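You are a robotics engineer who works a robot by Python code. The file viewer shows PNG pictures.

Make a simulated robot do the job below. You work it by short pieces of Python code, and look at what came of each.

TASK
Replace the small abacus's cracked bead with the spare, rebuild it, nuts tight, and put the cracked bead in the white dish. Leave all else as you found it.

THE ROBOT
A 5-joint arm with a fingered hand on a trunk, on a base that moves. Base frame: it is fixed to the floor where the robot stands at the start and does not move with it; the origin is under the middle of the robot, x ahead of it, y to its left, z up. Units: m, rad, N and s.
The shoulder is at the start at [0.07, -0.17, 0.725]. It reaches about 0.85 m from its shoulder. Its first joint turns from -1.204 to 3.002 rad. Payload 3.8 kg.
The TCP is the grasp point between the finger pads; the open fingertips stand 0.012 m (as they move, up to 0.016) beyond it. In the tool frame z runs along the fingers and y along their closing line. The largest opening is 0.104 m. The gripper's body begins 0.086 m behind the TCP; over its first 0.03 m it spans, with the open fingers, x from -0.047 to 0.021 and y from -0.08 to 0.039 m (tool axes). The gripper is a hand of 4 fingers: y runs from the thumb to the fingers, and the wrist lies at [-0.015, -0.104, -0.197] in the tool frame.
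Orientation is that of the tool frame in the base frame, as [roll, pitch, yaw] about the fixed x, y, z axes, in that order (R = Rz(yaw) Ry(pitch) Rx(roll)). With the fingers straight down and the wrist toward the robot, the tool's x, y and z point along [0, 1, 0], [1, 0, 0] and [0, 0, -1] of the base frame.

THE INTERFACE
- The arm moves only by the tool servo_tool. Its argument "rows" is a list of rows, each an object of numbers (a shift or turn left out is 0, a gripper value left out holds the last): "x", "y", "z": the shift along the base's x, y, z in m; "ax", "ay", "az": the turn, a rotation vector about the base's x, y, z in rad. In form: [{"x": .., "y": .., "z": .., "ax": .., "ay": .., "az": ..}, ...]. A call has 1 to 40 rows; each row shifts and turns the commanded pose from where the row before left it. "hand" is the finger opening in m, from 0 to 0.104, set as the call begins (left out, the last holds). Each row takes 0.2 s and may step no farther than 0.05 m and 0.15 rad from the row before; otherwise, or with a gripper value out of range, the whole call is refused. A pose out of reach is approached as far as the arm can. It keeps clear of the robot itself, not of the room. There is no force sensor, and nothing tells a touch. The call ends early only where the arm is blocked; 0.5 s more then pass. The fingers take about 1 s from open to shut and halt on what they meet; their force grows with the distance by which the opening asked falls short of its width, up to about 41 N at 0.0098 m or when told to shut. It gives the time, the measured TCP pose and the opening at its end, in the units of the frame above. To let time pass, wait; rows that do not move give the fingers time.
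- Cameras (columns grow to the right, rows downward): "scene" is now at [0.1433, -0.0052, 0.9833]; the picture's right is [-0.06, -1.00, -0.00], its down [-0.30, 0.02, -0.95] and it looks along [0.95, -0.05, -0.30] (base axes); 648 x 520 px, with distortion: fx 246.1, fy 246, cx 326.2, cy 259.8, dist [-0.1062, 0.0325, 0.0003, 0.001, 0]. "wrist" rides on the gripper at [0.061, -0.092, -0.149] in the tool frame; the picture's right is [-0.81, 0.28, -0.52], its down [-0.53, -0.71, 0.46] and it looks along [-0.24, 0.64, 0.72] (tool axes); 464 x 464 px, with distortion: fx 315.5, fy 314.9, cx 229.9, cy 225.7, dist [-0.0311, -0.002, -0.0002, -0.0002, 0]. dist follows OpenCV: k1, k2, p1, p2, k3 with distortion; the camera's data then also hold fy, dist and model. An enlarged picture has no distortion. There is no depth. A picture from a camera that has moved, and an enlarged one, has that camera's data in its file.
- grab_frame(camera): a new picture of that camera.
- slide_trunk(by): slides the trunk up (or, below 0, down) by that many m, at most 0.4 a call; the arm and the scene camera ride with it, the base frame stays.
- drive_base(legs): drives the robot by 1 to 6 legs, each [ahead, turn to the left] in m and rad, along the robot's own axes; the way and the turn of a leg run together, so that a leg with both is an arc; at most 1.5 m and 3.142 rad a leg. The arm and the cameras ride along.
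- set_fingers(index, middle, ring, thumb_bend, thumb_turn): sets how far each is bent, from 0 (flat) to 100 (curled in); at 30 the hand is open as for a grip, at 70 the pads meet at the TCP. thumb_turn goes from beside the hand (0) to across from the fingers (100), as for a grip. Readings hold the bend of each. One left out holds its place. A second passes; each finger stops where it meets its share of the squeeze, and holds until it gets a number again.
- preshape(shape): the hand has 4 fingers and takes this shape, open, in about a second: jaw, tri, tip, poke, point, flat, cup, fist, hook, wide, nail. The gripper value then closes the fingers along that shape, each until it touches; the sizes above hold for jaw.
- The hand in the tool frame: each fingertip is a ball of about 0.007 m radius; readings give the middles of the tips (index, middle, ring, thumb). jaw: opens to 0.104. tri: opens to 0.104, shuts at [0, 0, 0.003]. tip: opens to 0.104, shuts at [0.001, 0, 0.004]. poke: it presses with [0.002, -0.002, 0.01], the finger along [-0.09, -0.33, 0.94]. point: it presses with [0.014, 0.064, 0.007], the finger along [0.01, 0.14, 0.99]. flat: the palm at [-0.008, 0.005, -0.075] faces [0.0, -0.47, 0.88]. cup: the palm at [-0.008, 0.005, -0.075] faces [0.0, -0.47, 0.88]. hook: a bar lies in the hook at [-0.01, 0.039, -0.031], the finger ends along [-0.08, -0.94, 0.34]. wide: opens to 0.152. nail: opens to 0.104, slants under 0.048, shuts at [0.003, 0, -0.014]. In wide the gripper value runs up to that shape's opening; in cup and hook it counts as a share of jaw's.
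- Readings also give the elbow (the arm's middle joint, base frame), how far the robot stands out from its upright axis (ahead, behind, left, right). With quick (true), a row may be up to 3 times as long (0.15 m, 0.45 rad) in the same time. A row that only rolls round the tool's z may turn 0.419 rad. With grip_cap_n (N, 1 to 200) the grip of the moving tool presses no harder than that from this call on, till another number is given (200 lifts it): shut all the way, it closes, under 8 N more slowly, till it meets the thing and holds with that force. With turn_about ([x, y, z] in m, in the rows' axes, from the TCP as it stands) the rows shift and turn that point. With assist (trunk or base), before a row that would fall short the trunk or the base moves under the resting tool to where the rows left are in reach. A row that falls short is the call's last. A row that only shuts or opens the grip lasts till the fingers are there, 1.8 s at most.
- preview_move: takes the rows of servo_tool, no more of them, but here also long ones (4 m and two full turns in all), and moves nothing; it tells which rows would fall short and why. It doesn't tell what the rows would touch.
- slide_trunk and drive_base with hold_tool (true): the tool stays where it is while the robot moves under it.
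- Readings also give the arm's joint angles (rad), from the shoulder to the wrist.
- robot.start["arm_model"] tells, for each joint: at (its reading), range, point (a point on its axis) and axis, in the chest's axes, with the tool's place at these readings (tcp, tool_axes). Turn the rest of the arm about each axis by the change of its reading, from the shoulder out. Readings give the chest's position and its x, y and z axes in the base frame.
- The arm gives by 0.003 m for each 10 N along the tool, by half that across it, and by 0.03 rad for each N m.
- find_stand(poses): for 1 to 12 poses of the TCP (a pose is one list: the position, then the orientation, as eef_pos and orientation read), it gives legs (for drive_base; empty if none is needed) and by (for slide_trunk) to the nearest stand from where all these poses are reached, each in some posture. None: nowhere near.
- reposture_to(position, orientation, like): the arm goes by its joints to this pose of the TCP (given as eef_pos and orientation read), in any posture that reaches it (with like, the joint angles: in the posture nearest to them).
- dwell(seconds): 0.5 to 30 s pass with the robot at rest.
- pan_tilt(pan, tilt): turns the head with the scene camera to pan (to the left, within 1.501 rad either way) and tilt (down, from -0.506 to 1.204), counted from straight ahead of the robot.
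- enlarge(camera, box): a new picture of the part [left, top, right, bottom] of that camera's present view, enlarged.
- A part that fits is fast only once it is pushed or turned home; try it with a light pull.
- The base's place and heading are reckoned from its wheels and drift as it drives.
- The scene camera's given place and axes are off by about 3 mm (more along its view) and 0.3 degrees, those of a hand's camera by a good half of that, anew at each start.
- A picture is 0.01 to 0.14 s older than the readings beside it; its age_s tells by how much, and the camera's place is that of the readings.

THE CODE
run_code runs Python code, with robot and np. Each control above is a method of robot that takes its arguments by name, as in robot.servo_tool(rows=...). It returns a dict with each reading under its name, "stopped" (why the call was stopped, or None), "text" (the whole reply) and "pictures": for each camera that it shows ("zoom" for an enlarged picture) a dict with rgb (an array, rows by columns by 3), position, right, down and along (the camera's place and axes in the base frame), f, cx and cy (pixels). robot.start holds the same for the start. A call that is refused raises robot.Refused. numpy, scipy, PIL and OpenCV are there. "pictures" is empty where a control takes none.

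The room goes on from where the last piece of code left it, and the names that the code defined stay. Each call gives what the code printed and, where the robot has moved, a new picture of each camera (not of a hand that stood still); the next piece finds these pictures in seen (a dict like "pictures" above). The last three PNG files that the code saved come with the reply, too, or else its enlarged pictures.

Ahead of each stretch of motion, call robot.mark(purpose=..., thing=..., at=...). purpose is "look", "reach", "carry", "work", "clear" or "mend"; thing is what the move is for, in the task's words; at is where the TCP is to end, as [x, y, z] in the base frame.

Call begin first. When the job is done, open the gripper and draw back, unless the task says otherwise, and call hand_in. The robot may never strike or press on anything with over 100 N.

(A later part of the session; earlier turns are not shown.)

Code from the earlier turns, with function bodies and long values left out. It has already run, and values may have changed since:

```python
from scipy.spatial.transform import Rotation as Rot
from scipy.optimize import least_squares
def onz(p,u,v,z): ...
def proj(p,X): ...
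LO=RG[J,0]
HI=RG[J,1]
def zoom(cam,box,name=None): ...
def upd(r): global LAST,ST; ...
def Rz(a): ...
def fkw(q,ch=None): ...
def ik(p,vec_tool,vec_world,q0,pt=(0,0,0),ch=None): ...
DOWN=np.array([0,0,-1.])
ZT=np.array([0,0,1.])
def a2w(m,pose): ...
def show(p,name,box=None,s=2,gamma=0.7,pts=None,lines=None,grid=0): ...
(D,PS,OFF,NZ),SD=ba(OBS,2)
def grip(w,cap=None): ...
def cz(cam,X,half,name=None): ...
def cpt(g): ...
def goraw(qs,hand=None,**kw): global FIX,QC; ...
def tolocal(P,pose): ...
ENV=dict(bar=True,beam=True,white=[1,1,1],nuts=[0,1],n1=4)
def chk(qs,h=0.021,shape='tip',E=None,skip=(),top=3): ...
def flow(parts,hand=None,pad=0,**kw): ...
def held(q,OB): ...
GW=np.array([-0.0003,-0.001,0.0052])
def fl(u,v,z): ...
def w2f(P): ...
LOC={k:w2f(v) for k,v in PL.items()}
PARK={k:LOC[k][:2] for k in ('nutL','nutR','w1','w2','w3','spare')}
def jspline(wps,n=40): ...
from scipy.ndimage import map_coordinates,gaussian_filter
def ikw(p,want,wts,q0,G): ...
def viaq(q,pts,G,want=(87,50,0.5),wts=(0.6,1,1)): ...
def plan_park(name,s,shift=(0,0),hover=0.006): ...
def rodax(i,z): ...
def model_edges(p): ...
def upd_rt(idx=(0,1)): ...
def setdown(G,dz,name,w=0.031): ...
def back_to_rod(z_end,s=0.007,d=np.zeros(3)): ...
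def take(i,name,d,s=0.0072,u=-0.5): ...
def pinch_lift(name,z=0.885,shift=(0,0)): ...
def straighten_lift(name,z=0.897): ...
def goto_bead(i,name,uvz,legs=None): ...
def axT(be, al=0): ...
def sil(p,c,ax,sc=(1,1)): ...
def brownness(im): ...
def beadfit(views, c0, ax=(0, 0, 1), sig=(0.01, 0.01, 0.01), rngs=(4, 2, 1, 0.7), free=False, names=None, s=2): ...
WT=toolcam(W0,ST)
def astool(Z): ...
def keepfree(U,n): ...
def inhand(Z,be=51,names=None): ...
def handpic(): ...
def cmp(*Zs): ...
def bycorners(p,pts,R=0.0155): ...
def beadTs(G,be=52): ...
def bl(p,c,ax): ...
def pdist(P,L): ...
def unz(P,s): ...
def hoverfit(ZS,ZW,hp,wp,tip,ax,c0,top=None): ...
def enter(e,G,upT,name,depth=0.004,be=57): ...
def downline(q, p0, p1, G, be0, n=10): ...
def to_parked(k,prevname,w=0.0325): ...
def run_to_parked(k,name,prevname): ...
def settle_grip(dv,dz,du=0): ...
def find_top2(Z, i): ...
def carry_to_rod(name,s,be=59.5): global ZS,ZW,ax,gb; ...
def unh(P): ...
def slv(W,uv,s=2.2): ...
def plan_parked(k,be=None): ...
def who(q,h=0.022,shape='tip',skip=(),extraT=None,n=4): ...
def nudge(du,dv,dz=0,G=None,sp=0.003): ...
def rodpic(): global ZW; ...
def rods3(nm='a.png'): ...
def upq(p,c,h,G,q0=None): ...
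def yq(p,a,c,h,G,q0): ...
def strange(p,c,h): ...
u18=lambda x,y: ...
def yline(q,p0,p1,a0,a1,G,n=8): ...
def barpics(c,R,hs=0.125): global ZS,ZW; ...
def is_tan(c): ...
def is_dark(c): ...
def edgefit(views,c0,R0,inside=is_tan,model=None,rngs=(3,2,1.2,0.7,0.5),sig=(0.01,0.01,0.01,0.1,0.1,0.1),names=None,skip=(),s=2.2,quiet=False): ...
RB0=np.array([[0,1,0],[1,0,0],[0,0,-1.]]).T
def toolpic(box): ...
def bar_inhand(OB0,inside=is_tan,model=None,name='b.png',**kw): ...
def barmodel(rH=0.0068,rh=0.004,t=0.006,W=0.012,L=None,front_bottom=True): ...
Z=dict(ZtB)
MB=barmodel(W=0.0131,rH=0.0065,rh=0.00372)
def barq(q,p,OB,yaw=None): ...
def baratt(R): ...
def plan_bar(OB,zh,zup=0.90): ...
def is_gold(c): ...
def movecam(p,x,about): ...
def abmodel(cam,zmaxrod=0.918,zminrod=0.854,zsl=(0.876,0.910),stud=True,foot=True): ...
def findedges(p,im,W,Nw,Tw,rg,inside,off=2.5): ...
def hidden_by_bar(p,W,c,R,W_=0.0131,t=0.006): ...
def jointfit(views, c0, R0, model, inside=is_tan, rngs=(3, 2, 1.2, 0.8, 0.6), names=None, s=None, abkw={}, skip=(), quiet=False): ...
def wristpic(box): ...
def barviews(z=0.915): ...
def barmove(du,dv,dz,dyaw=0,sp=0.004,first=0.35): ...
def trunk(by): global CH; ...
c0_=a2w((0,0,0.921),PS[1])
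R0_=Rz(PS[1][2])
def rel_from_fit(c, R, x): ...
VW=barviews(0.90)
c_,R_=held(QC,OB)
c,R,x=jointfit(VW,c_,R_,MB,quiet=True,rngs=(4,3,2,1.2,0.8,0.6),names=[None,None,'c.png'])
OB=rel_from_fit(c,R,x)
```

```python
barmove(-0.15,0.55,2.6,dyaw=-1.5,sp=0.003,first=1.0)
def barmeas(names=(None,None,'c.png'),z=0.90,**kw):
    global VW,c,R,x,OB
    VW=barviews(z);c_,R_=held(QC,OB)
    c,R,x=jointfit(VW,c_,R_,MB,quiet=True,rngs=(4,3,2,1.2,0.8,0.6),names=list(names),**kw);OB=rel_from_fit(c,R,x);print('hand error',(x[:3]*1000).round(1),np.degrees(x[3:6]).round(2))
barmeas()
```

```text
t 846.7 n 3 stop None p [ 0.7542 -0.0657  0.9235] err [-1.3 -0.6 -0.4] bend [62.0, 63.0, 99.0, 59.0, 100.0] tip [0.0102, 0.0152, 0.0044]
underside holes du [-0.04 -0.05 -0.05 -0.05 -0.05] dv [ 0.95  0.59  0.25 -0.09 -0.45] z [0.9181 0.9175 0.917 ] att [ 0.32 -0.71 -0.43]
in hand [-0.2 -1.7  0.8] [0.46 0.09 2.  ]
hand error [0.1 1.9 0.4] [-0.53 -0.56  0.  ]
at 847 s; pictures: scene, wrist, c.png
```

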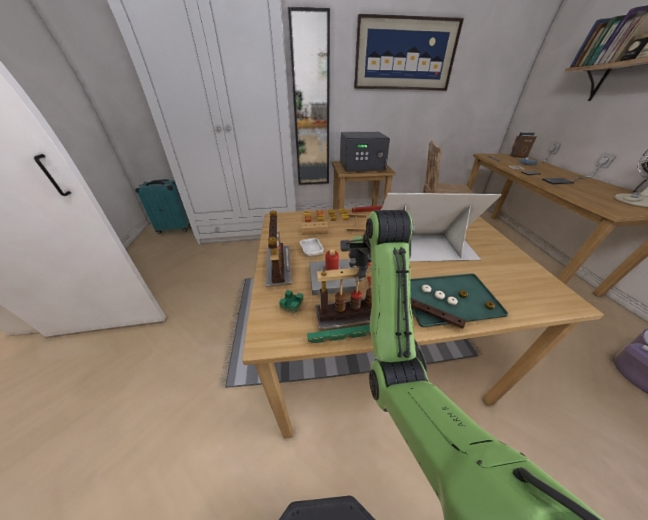

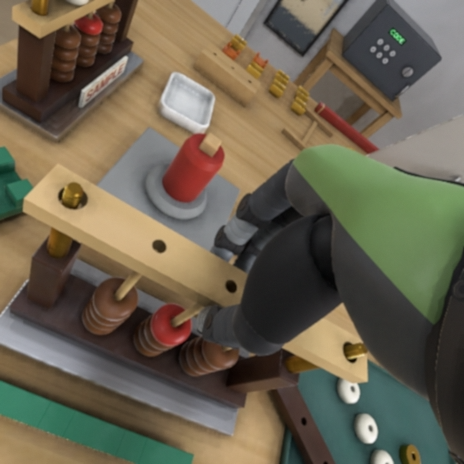

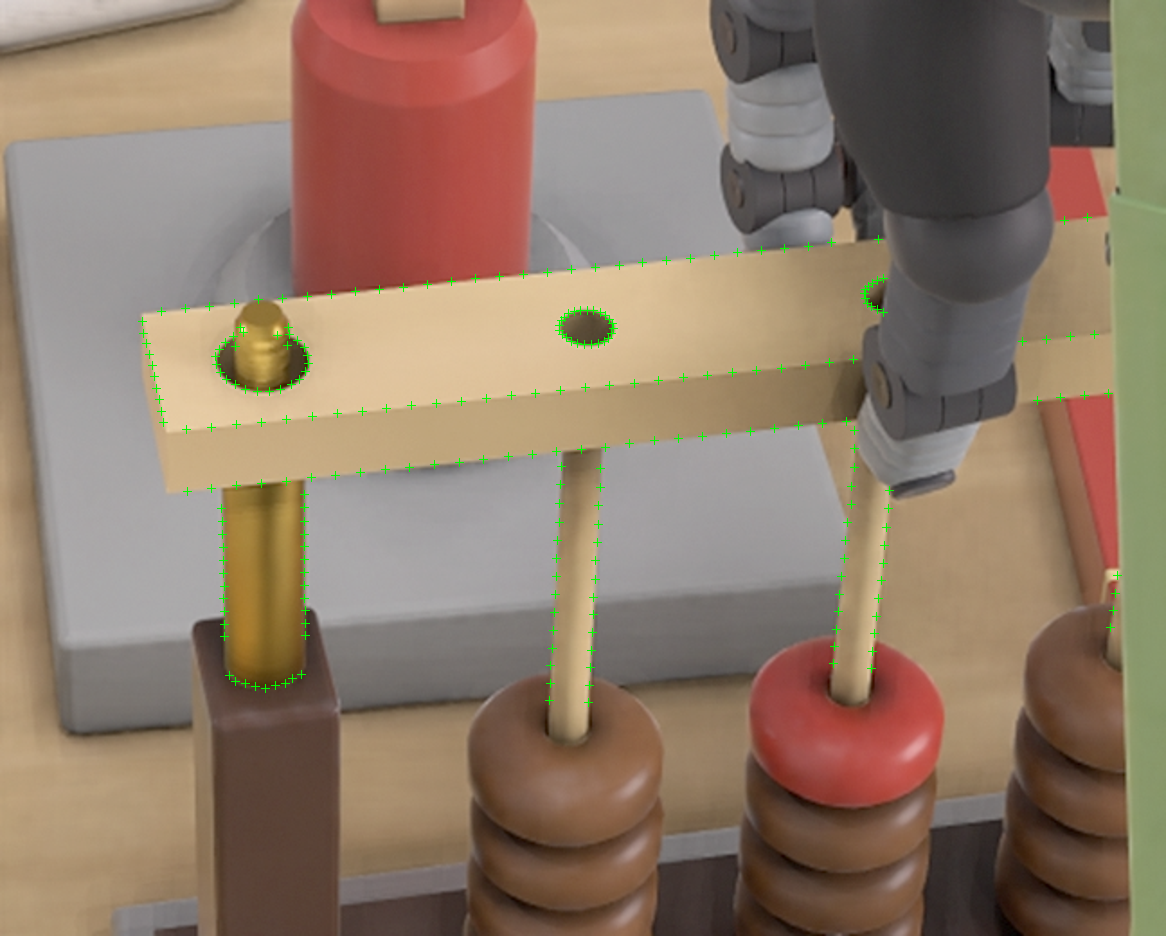

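```python
robot.mark(purpose='carry',thing='beam',at=[float(v) for v in a2w((0,0,0.878),PS[1])])
barmove(0.05,-0.25,-2.0,dyaw=0.43,sp=0.002,first=0.6)
barmeas(names=(None,None,None))
```

```text
t 847.3 n 2 stop None p [ 0.7558 -0.0654  0.9224] err [ 0.5 -0.3  0.5] bend [62.0, 63.0, 99.0, 59.0, 100.0] tip [0.0102, 0.0152, 0.0044]
underside holes du [-0.63 -0.63 -0.63 -0.63 -0.63] dv [ 0.87  0.57  0.28 -0.01 -0.31] z [0.917  0.9164 0.9158] att [ 0.36 -0.67 -0.37]
in hand [-0.2 -1.7  0.8] [0.52 0.1  2.  ]
hand error [0.4 2.5 1.3] [-0.23 -0.7  -0.36]
at 847 s; pictures: scene, wrist, 1858_zoom.png, 1859_zoom.png, 1861_zoom.png
```

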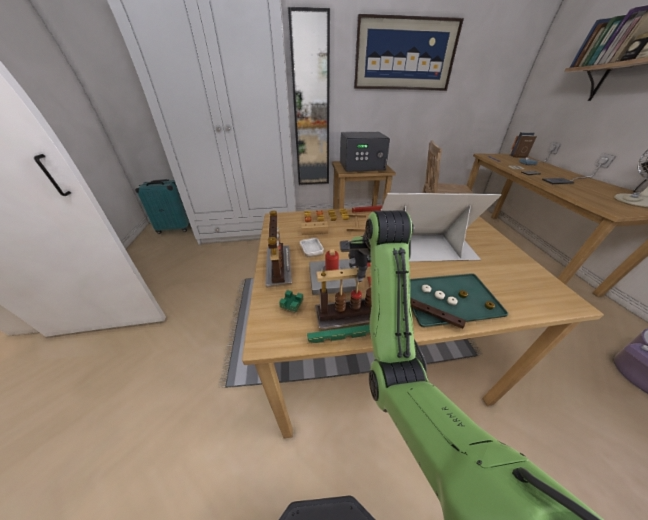

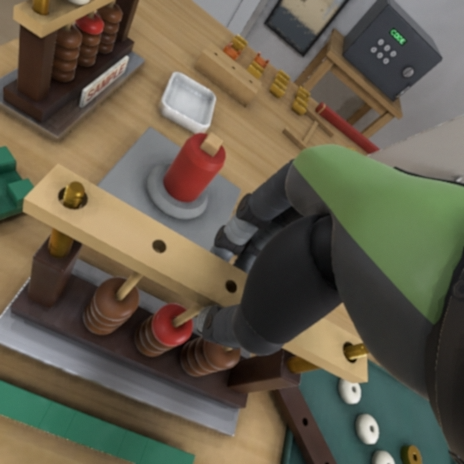

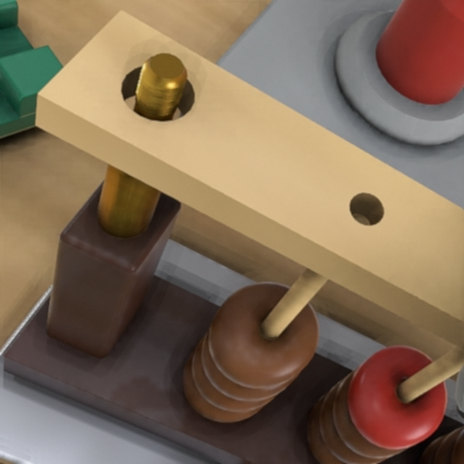

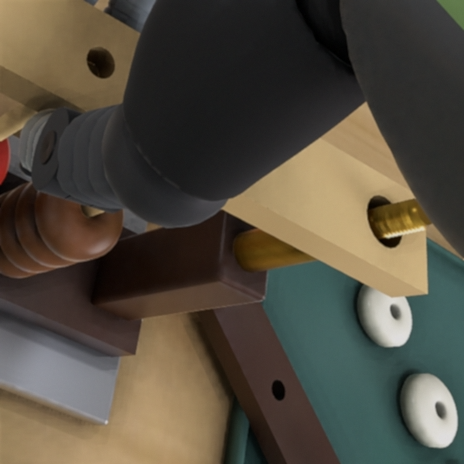

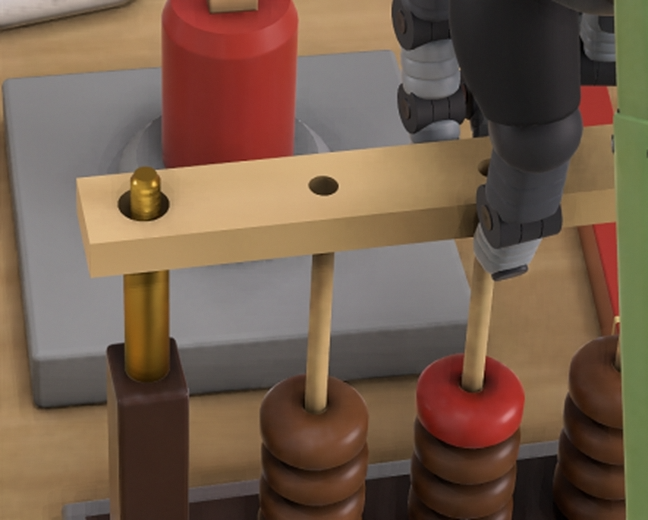

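```python
barmove(0.55,-0.25,-0.9,dyaw=0.33,sp=0.002,first=0.7)
barmeas(names=(None,None,'c.png'))
```

```text
t 847.9 n 2 stop None p [ 0.7556 -0.0646  0.9217] err [0.6 1.  0.7] bend [62.0, 63.0, 99.0, 59.0, 100.0] tip [0.0102, 0.0152, 0.0044]
underside holes du [-0.46 -0.46 -0.46 -0.46 -0.46] dv [-0.41 -0.22 -0.03  0.16  0.35] z [0.9149 0.915  0.9151] att [-0.06 -0.55  0.23]
in hand [-0.2 -1.7  0.8] [0.55 0.11 2.  ]
hand error [0.5 3.  0.8] [-0.34 -0.54 -0.09]
at 848 s; pictures: scene, wrist, c.png
```

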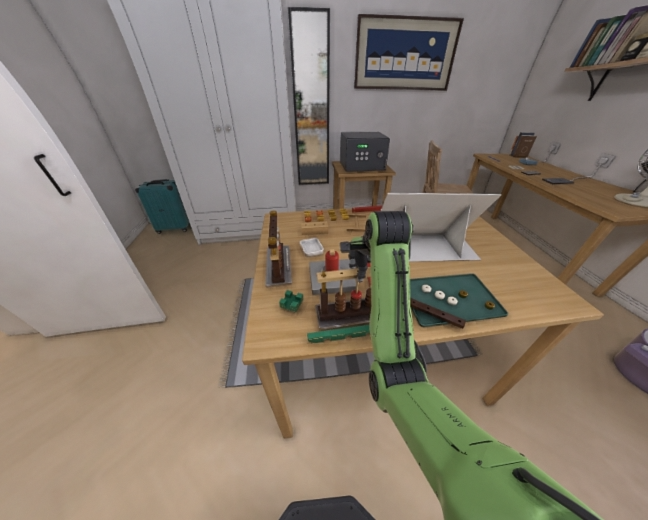

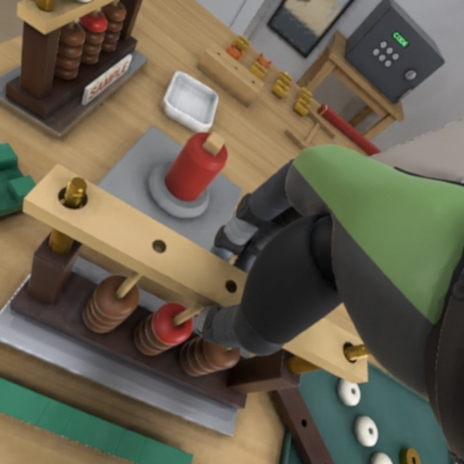

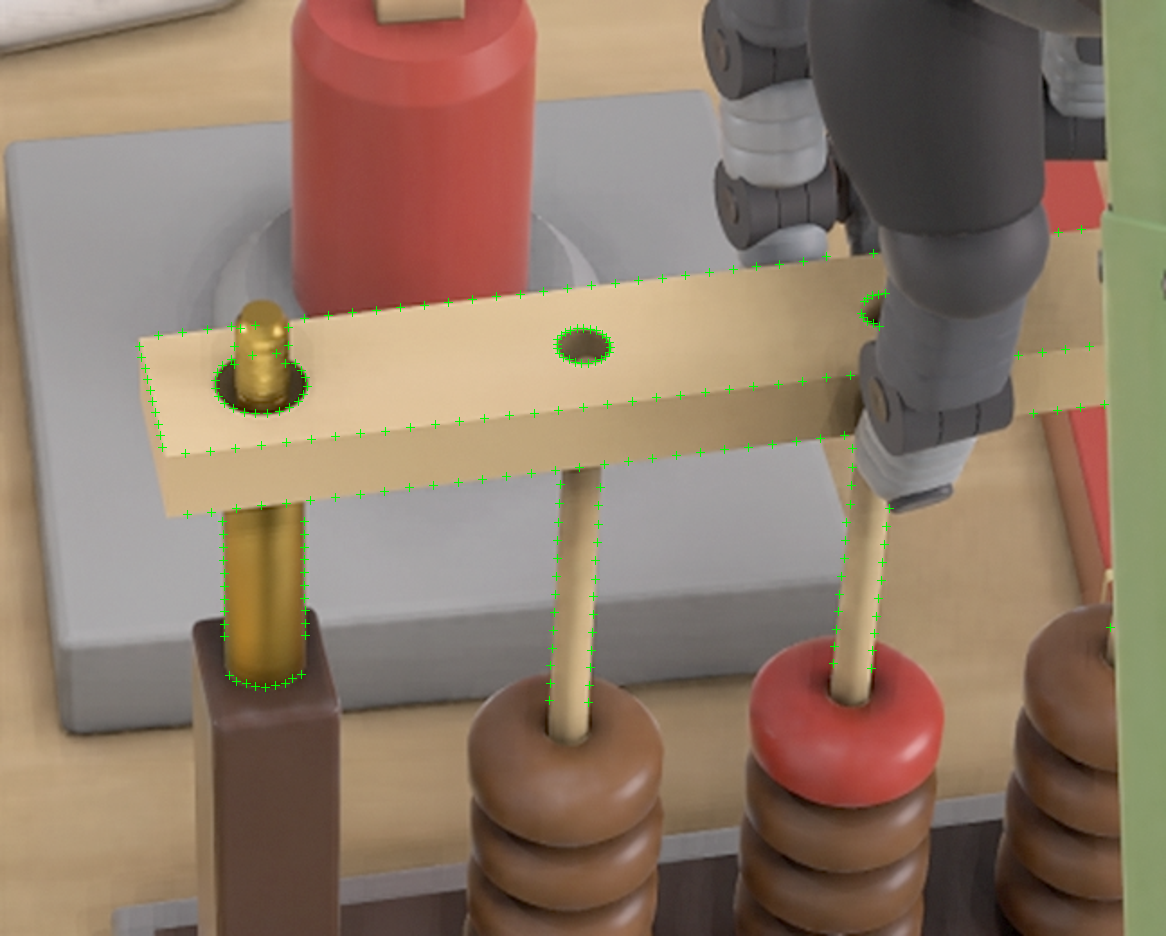

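```python
barmove(0.7,0.0,-3.2,dyaw=-0.05,sp=0.0015,first=0.3)
barmeas(names=(None,None,'c.png'))
```

```text
t 849.0 n 3 stop None p [ 0.7563 -0.0663  0.9183] err [ 1.4 -0.   0.5] bend [62.0, 63.0, 99.0, 59.0, 100.0] tip [0.0102, 0.0152, 0.0044]
underside holes du [0.48 0.48 0.48 0.48 0.47] dv [0.16 0.17 0.19 0.21 0.23] z [0.9108 0.9117 0.9125] att [-0.53 -0.66  0.03]
in hand [ 0.1 -1.7  0.8] [ 0.36 -0.26  1.92]
hand error [0.5 2.5 0.7] [-0.38 -0.43 -0.16]
at 849 s; pictures: scene, wrist, c.png
```

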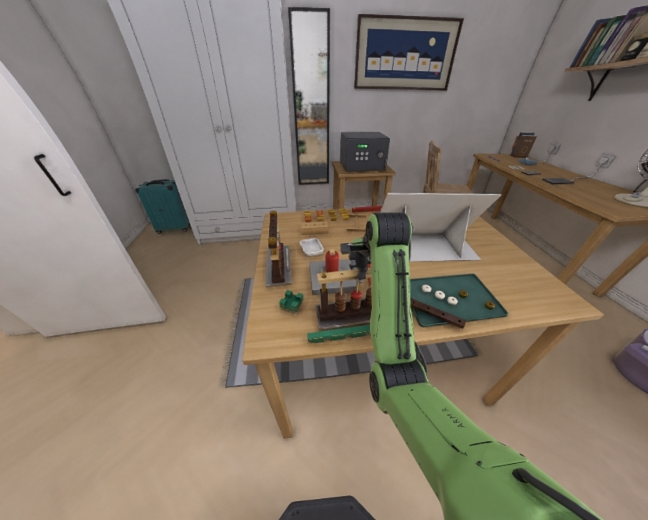

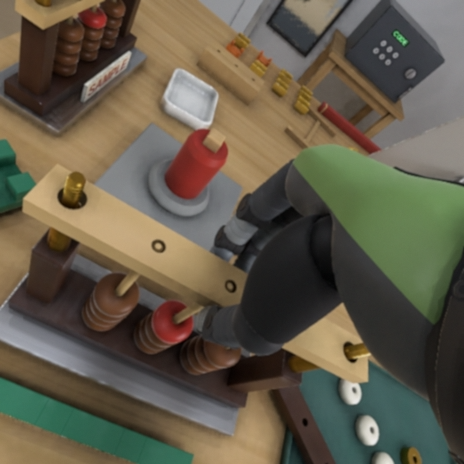

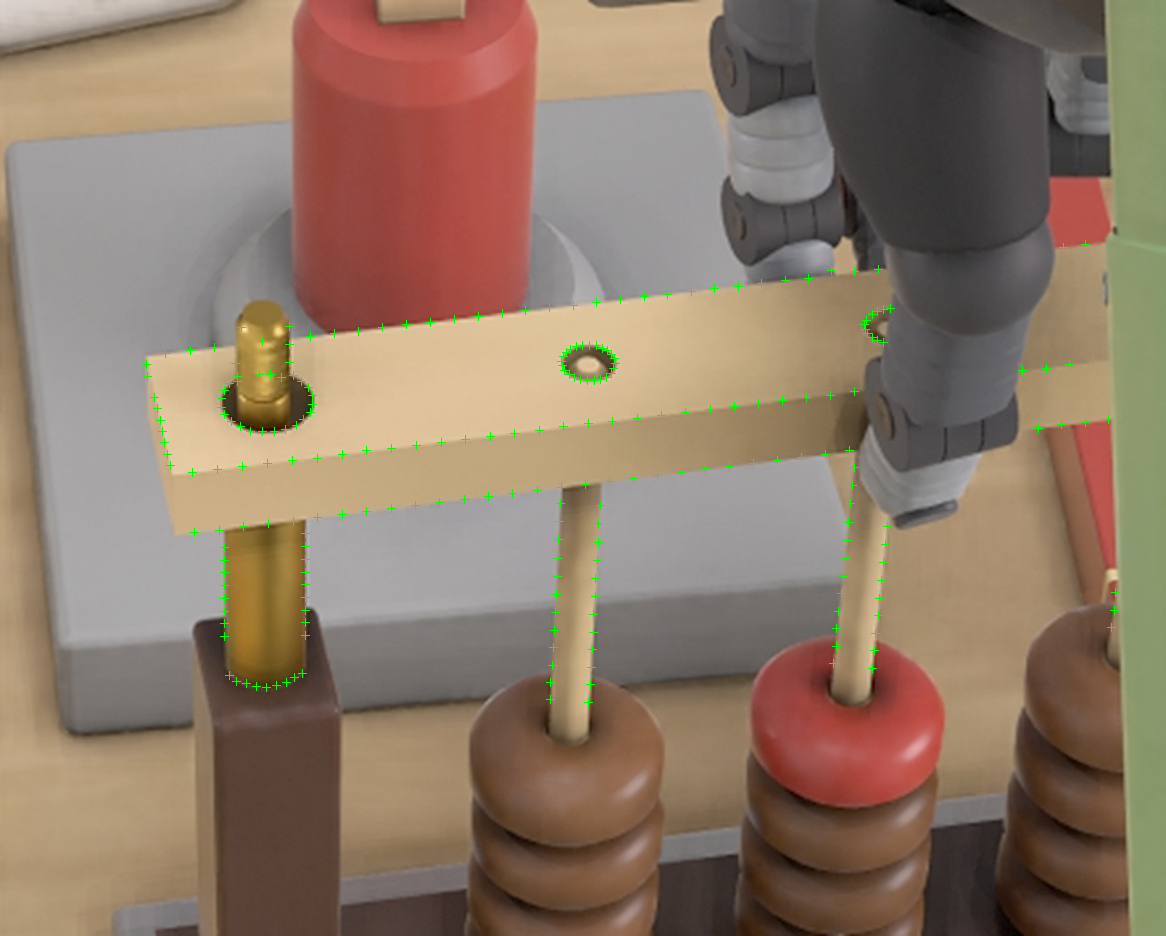

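```python
barmove(-0.4,-0.1,-15,sp=0.004,first=0.5)
barmeas(names=(None,None,'c.png'))
```

```text
t 850.2 n 4 stop None p [ 0.7538 -0.0656  0.9032] err [-1.   0.3  0.4] bend [62.0, 63.0, 99.0, 59.0, 100.0] tip [0.0102, 0.0152, 0.0044]
underside holes du [-0.13 -0.18 -0.23 -0.28 -0.33] dv [-0.5  -0.39 -0.29 -0.18 -0.08] z [0.901  0.8967 0.8923] att [ 2.65 -0.    0.13]
in hand [ 0.1 -1.6  1.1] [0.5  2.55 1.83]
hand error [0.1 2.6 1. ] [-0.02 -0.14  0.01]
at 850 s; pictures: scene, wrist, c.png
```

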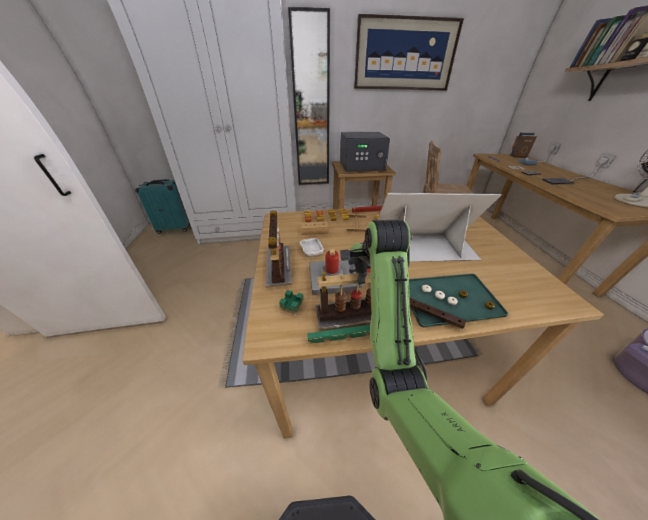

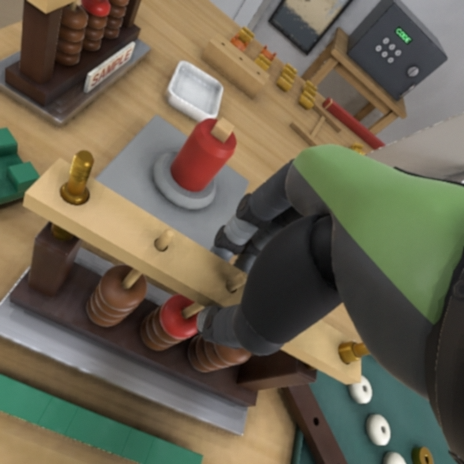

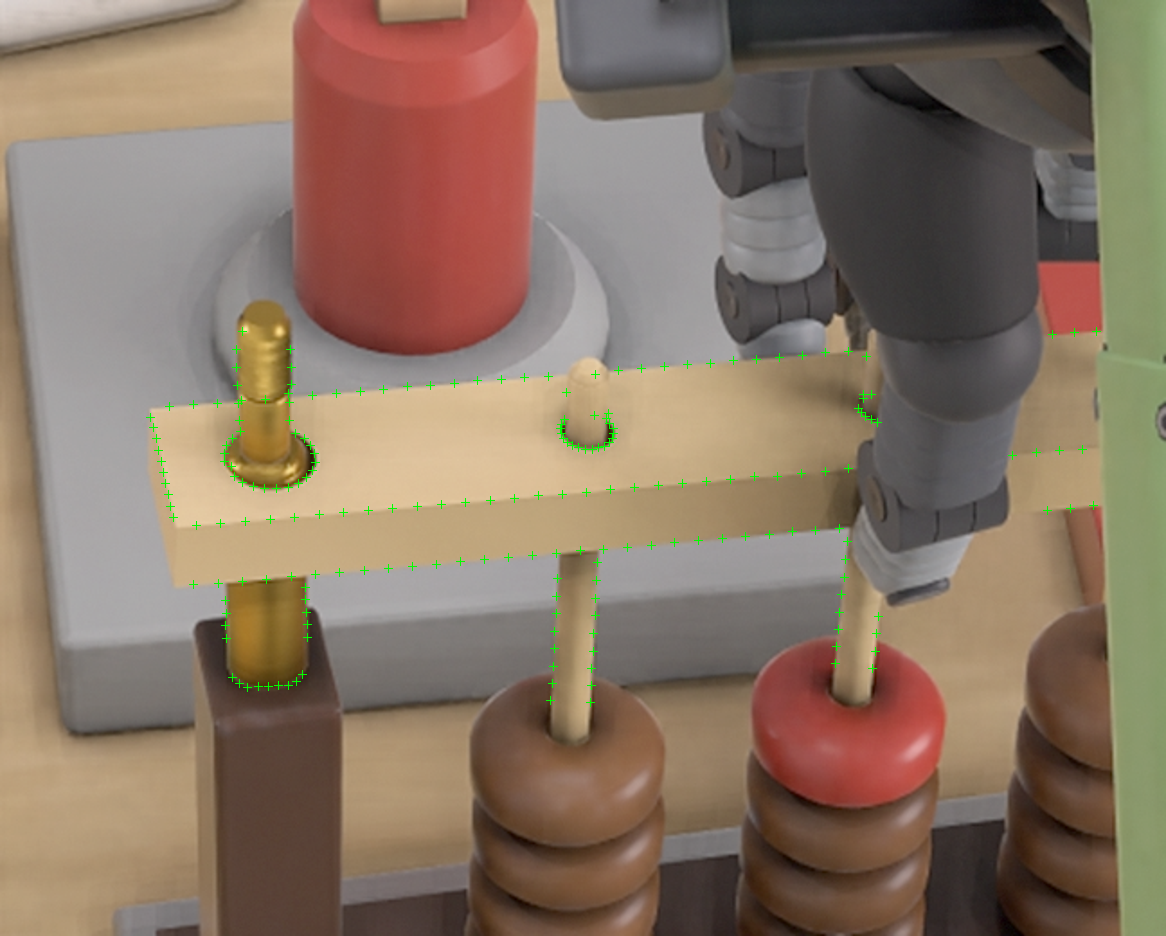

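```python
grip(0.040,3)
VW=barviews(0.89)
c,R,x=jointfit(VW,a2w((0,0,0.877),PS[1]),Rz(PS[1][2]),MB,quiet=True,rngs=(4,3,2,1.2,0.8,0.6),names=['a.png','b.png','c.png'],abkw=dict(zminrod=0.888,zsl=(0.886,0.911),foot=False))
```

```text
t 851.5 grip 0.04 stop None p [ 0.7543 -0.0663  0.9037] op 0.0399 bend [54.0, 55.0, 96.0, 55.0, 100.0] tips [0.0092, 0.0269, 0.0043] [0.0003, -0.0288, 0.0033]
underside holes du [-0.54 -0.54 -0.54 -0.54 -0.55] dv [ 0.48  0.24  0.01 -0.23 -0.47] z [0.8698 0.8706 0.8714] att [-0.5   0.34 -0.29]
at 851 s; pictures: scene, wrist, a.png, b.png, c.png
```

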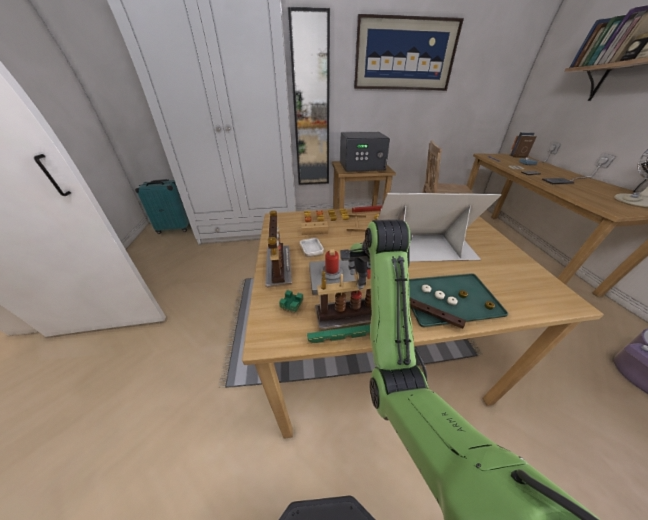

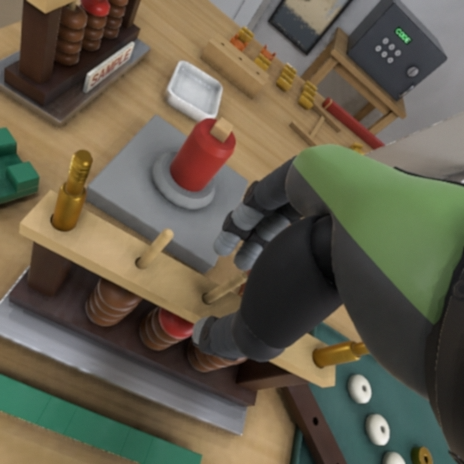

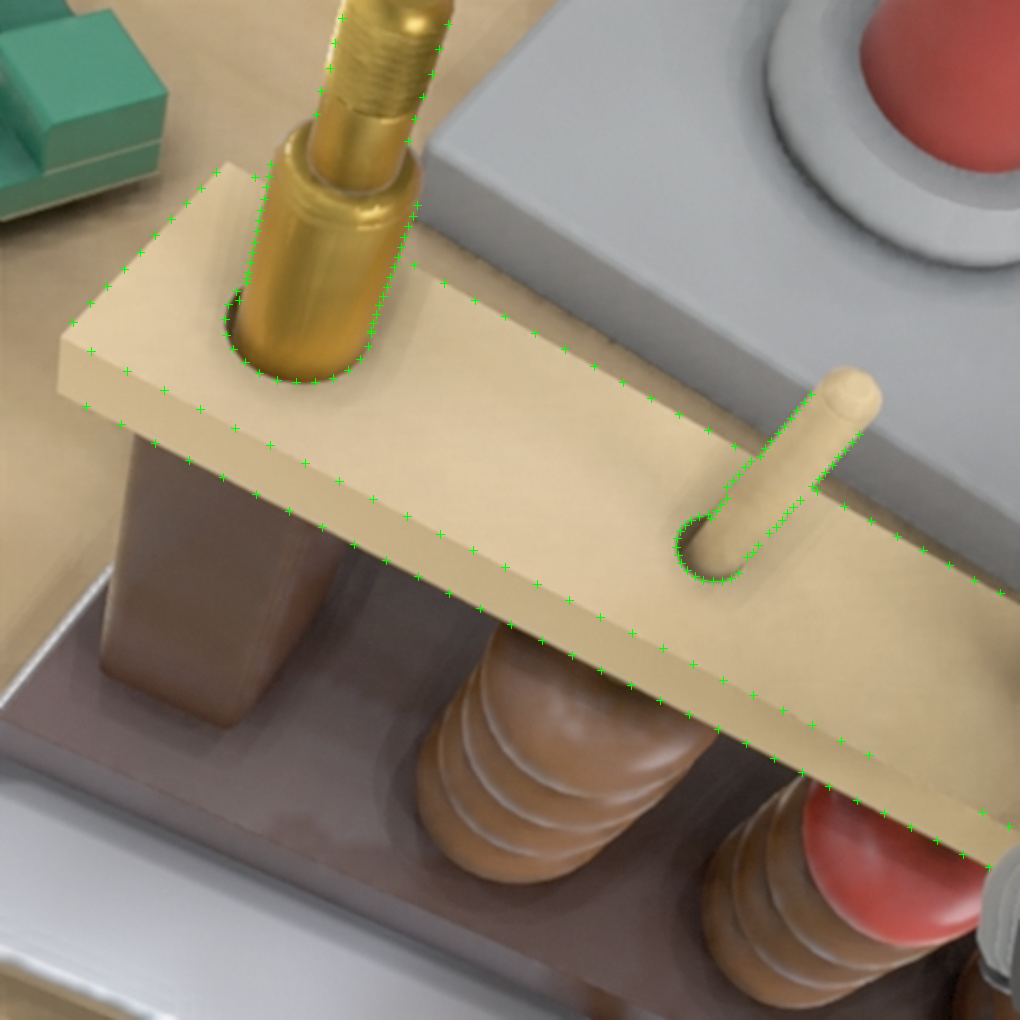

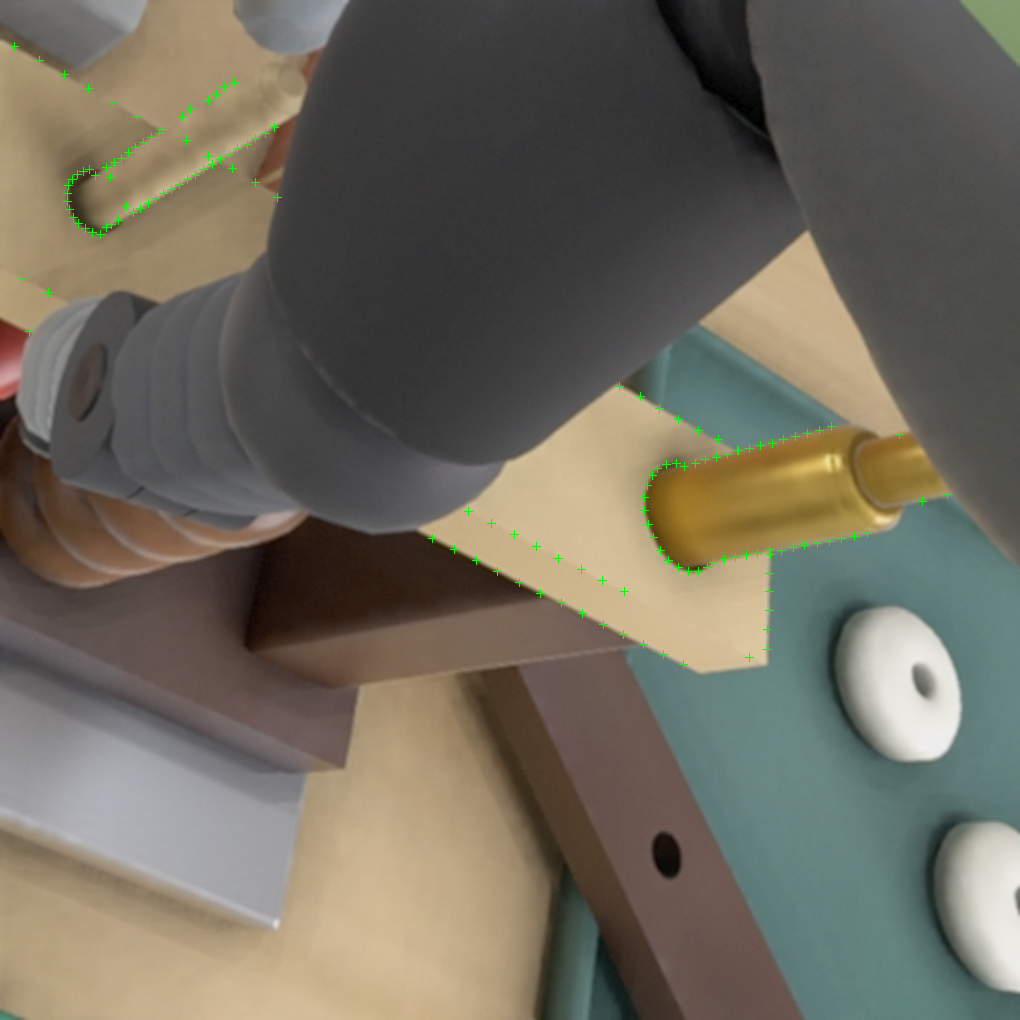

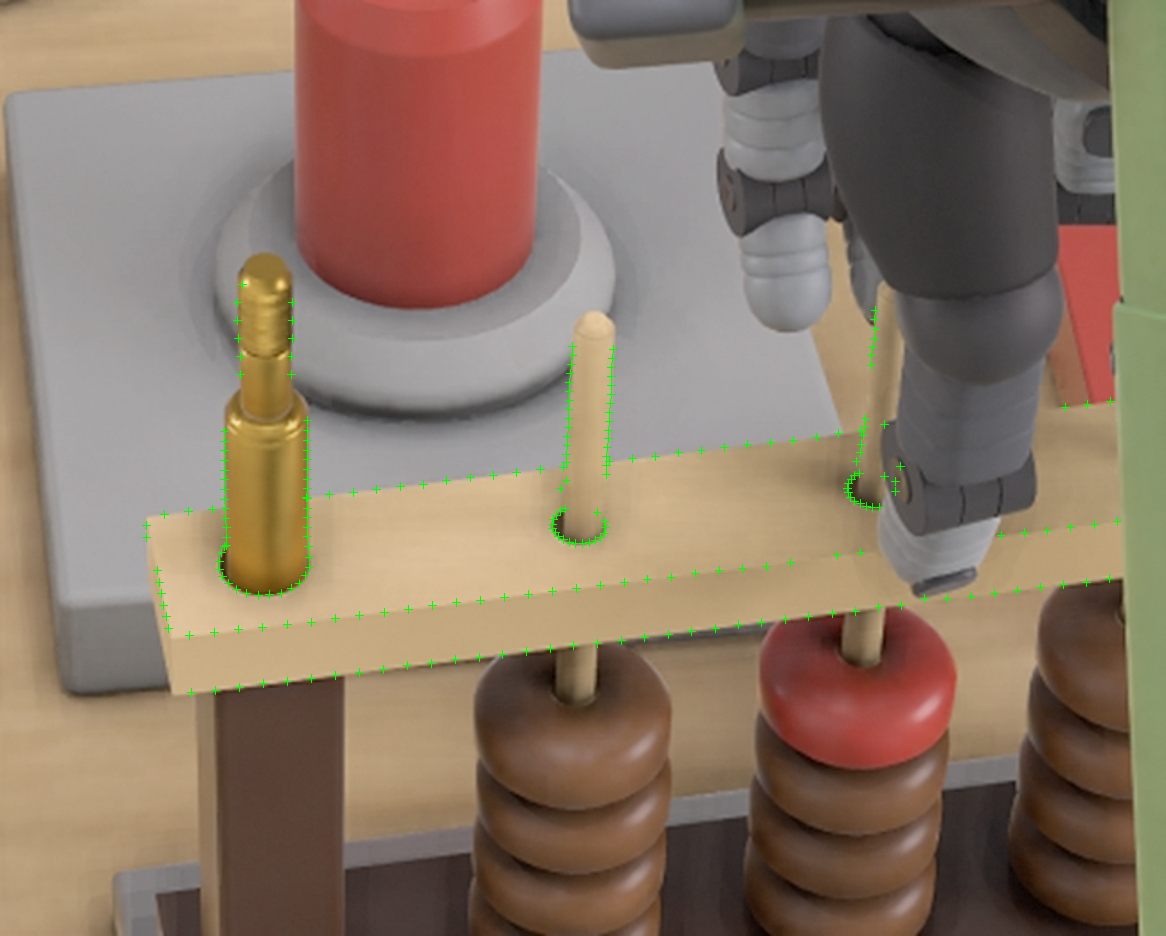

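```python
ENV['beam']=True
ZT1=cz('scene',fl(0.295,0.022,0.772),0.065);ZT2=cz('scene',fl(0.41,-0.016,0.772),0.06)
show(ZT1,'a.png',None,1.6,grid=50,pts=proj(ZT1,np.array([fl(*LOC[k][:2],0.779) for k in ('w1','w2','w3')])))
show(ZT2,'b.png',None,1.6,grid=50,pts=proj(ZT2,np.array([fl(*LOC[k][:2],0.776) for k in ('nutL','nutR')])))
```

```text
at 851 s; pictures: a.png, b.png
```

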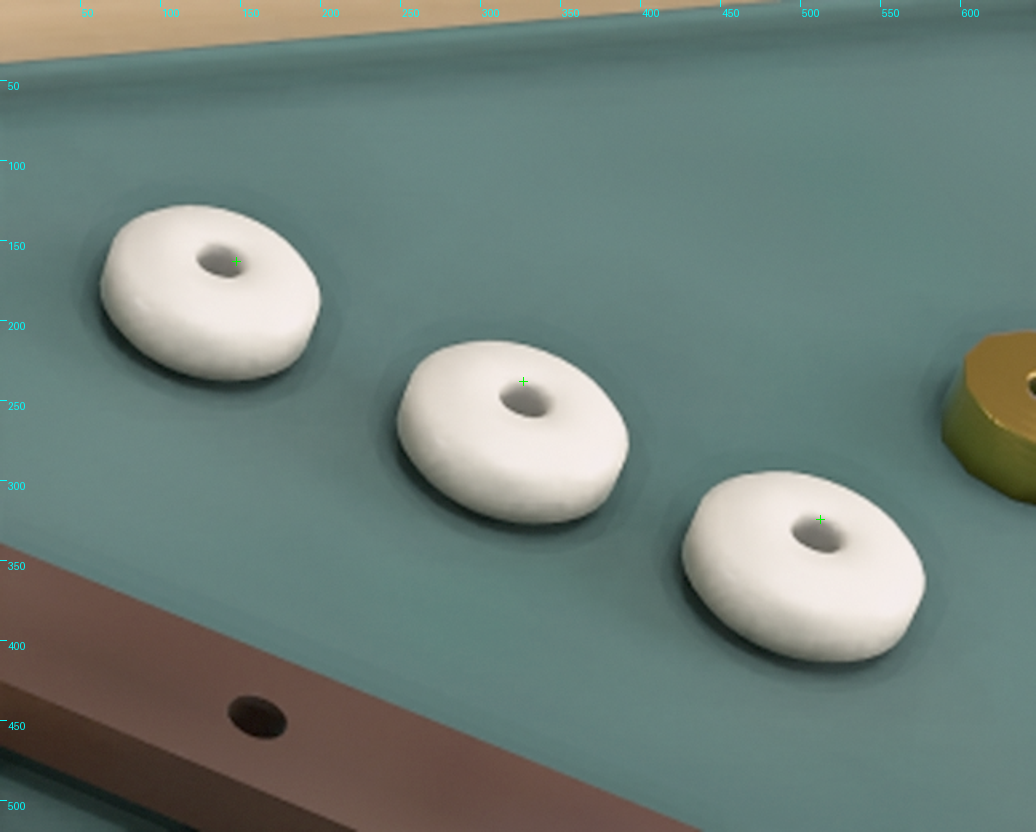

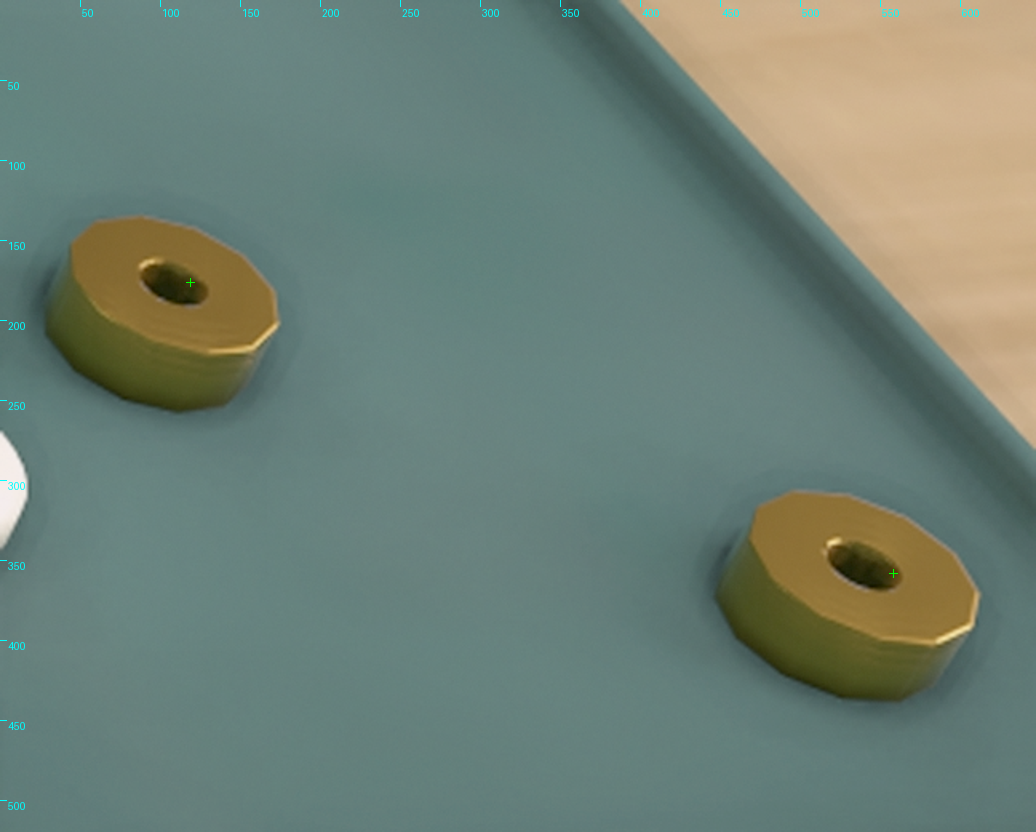

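```python
u16=lambda x,y:(np.array([x,y])+.5)/1.6-.5
WP={k:onz(ZT1,*u16(*uv),0.7785) for k,uv in (('w1',(221,260)),('w2',(525,399)),('w3',(818,535)))}
WP.update({k:onz(ZT2,*u16(*uv),0.776) for k,uv in (('nutR',(174,282)),('nutL',(864,565)))});print(WP)
for k in WP: PARK[k]=w2f(WP[k])[:2]
HE=np.array([0.0003,0.0022,0.0005])   # true hand minus commanded, in the head camera's frame
def upik(p,q,G):
    q,e=ik(p,ZT,DOWN,q,G);assert e<3e-4,(e,q);return q
def plan_to_tray(tg,G,h,shape='tri',zt=0.962,skip=('table',)):
    p0=cpt(G);u0=tolocal(p0[None],PS[1])[0,0];rs=a2w((D['Ls']+0.005,0,zt),PS[1])
    W=[np.r_[p0[:2],max(p0[2]+0.004,0.935)],a2w((u0+0.018,0,zt-0.006),PS[1])] if u0<0.06 else [np.r_[p0[:2],zt-0.004]]
    W+=([rs] if u0<0.06 else [])+[np.r_[rs[:2]*0.7+tg[:2]*0.3,zt-0.012],np.r_[rs[:2]*0.2+tg[:2]*0.8,0.875],tg+[0,0,0.045],tg+[0,0,0.02],tg]
    V=[];q=QC
    for p in W: q=upik(p,q,G);V.append(q)
    qs=jspline([QC]+V,48);print(chk(qs,h,shape,skip=skip,top=4),np.minimum(np.array(qs)-LO,HI-np.array(qs)).min().round(3));return qs
robot.mark(purpose='clear',thing='beam',at=[float(v) for v in fkw(QC)[0]+[0,0,0.026]])
trunk(0.026)
tg=np.r_[WP['w1'][:2],0.7712]-HE;PARK.pop('w1')
qs=plan_to_tray(tg,GW,0.030)
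```

```text
{'w1': array([ 0.7662, -0.3311,  0.7785]), 'w2': array([ 0.7271, -0.3562,  0.7785]), 'w3': array([ 0.6912, -0.3787,  0.7785]), 'nutR': array([ 0.706 , -0.4366,  0.776 ]), 'nutL': array([ 0.6362, -0.4852,  0.776 ])}
t 852.4 stop None moved [ 0.9 -0.4 24.4] chest [0.1748 0.2026 1.146 ] bend [54.0, 55.0, 95.0, 55.0, 100.0]
[(14.6, 'index', 'rim', 47), (19.1, 'thumb', 'rod2', 0), (23.2, 'curl', 'p_w2', 47), (24.1, 'thumb', 'postR', 16)] 0.09
at 852 s; pictures: scene, wrist
```

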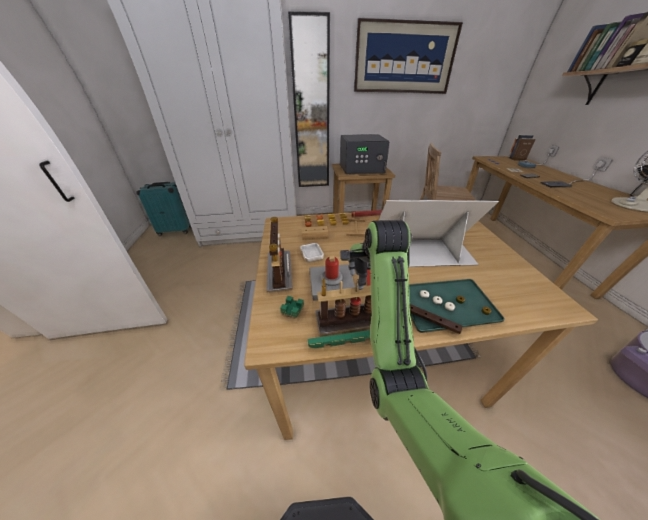

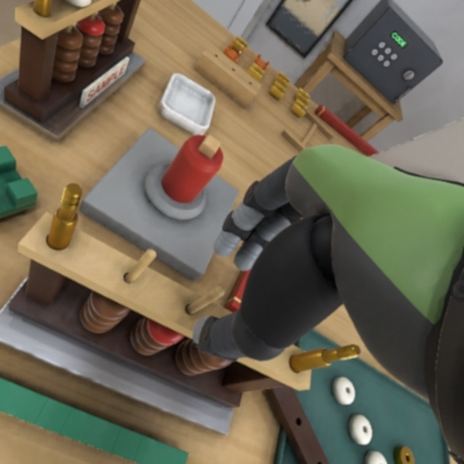

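```python
robot.mark(purpose='reach',thing='white bead',at=[float(v) for v in fkw(qs[-1])[0]])
flow([(qs[:42],0.034),(qs[42:],0.009)],hand=0.045)
def is_white(c): s=c.sum(-1)+1e-6;return (np.abs(c[...,0]/s-0.345)<0.025)&(c[...,2]/s>0.285)&(c.min(-1)>120)
BOXW=(165,225,295,355);ZtW=toolpic(BOXW)
for k in ('position','right','down','along'): ZtW[k]=np.array(WT[k])
def wpic(): Z=dict(ZtW);Z['rgb']=zoom('wrist',BOXW)['rgb'];return Z
Z=wpic();show(Z,'a.png',None,2.2,grid=50,lines=[bl(Z,GW,(0,0,-1.))],pts=proj(Z,np.array([GW-[0,0,0.007]])))
```

```text
t 856.5 n 18 stop None p [ 0.7672 -0.3345  0.7759] err [ 0.3 -0.7 -0. ] bend [53.0, 53.0, 95.0, 53.0, 100.0] tip [0.0085, 0.029, 0.0041]
Traceback (most recent call last):
  File "code262", line 7, in <module>
    Z=wpic();show(Z,'a.png',None,2.2,grid=50,lines=[bl(Z,GW,(0,0,-1.))],pts=proj(Z,np.array([GW-[0,0,0.007]])))
             ~~~~^^^^^^^^^^^^^^^^^^^^^^^^^^^^^^^^^^^^^^^^^^^^^^^^^^^^^^^^^^^^^^^^^^^^^^^^^^^^^^^^^^^^^^^^^^^^^^
  File "code16", line 11, in show
    x,y=tf(uv);d.line([x-4,y,x+4,y],fill=(0,255,0));d.line([x,y-4,x,y+4],fill=(0,255,0))
        ~~^^^^
  File "code16", line 6, in <lambda>
    tf=lambda uv:((uv[0]+.5-box[0])*s-.5,(uv[1]+.5-box[1])*s-.5)
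                   ~~^^^
IndexError: invalid index to scalar variable.
at 856 s; pictures: scene, wrist, 1898_zoom.png, 1899_zoom.png
```

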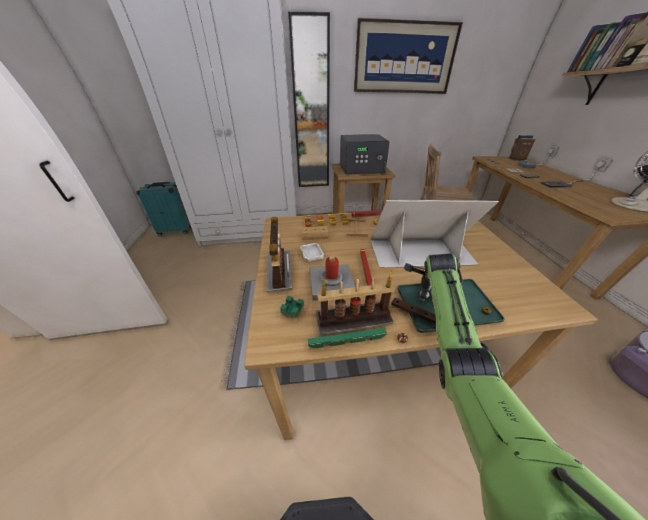

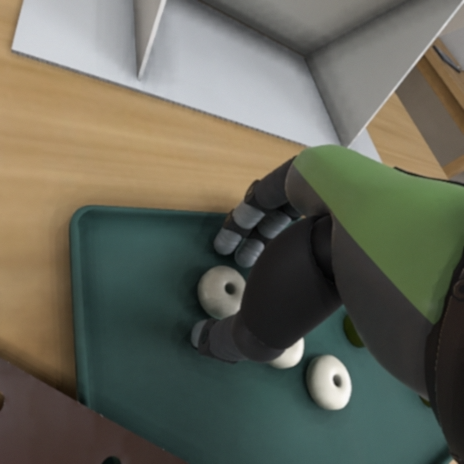

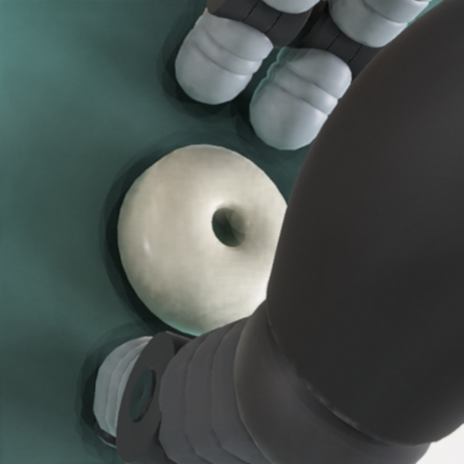

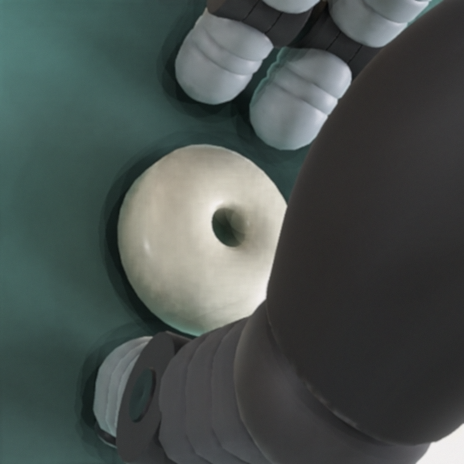

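```python
def is_cream(c): s=c.sum(-1)+1e-6;return (c[...,0]>=c[...,2]+3)&(c[...,2]/s>0.275)&(c.min(-1)>85)&(c[...,0]>0.95*c[...,1])
def whitefit(views,c0,ax,sig=(0.005,0.005,0.005),rngs=(3,2,1.2,0.7),names=None,s=2.2):
    c=np.array(c0,float);ims=[gaussian_filter(p['rgb'].astype(float),(1,1,0)) for p in views]
    for rg in rngs:
        obs=[]
        for p,im in zip(views,ims):
            X,U,n=sil(p,c,ax);pm=p['f']/((c-p['position'])@p['along'])/1000;ss=np.linspace(-rg,rg,41);Q=U[:,None]+ss[None,:,None]*pm*n[:,None]
            smp=lambda Q:np.stack([map_coordinates(im[...,k],[Q[...,1],Q[...,0]],order=1,mode='nearest') for k in range(3)],-1)
            g=np.linalg.norm(smp(Q+0.7*n[:,None])-smp(Q-0.7*n[:,None]),axis=-1)*is_cream(smp(Q-3*n[:,None]));k=g.argmax(1);ii=np.arange(len(k));E=Q[ii,k]
            out=smp(E+4*n);ok=(g[ii,k]>6)&(k>0)&(k<40)&~((out.max(1)-out.min(1)<9)&(out.max(1)<75));obs.append((p,X[ok],E[ok],n[ok],pm))
        def f(x):
            r=np.concatenate([((proj(p,X+x).reshape(-1,2)-E)*n).sum(1)/pm for p,X,E,n,pm in obs if len(X)])/max(0.15,rg*0.2);return np.r_[np.sign(r)*np.sqrt(2*np.log1p(r*r/2))*0.5,(x-c0)/np.array(sig)]
        c=least_squares(f,c,x_scale=1e-3).x
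    if names:
        for (p,X,E,n,pm),nm in zip(obs,names):
            if nm: show(p,nm,None,s,pts=E,lines=[bl(p,c,ax)])
    return c,[len(o[1]) for o in obs]
Z=wpic();print(whitefit([Z],GW,(0,0,-1.),names=['a.png']),whitefit([Z],GW,(0,0,-1.),sig=(.005,.005,.0003)),GW)
```

```text
(array([-0.0044,  0.0044,  0.0135]), [42]) (array([-0.0014, -0.0015,  0.0052]), [33]) [-0.0003 -0.001   0.0052]
at 856 s; pictures: a.png
```

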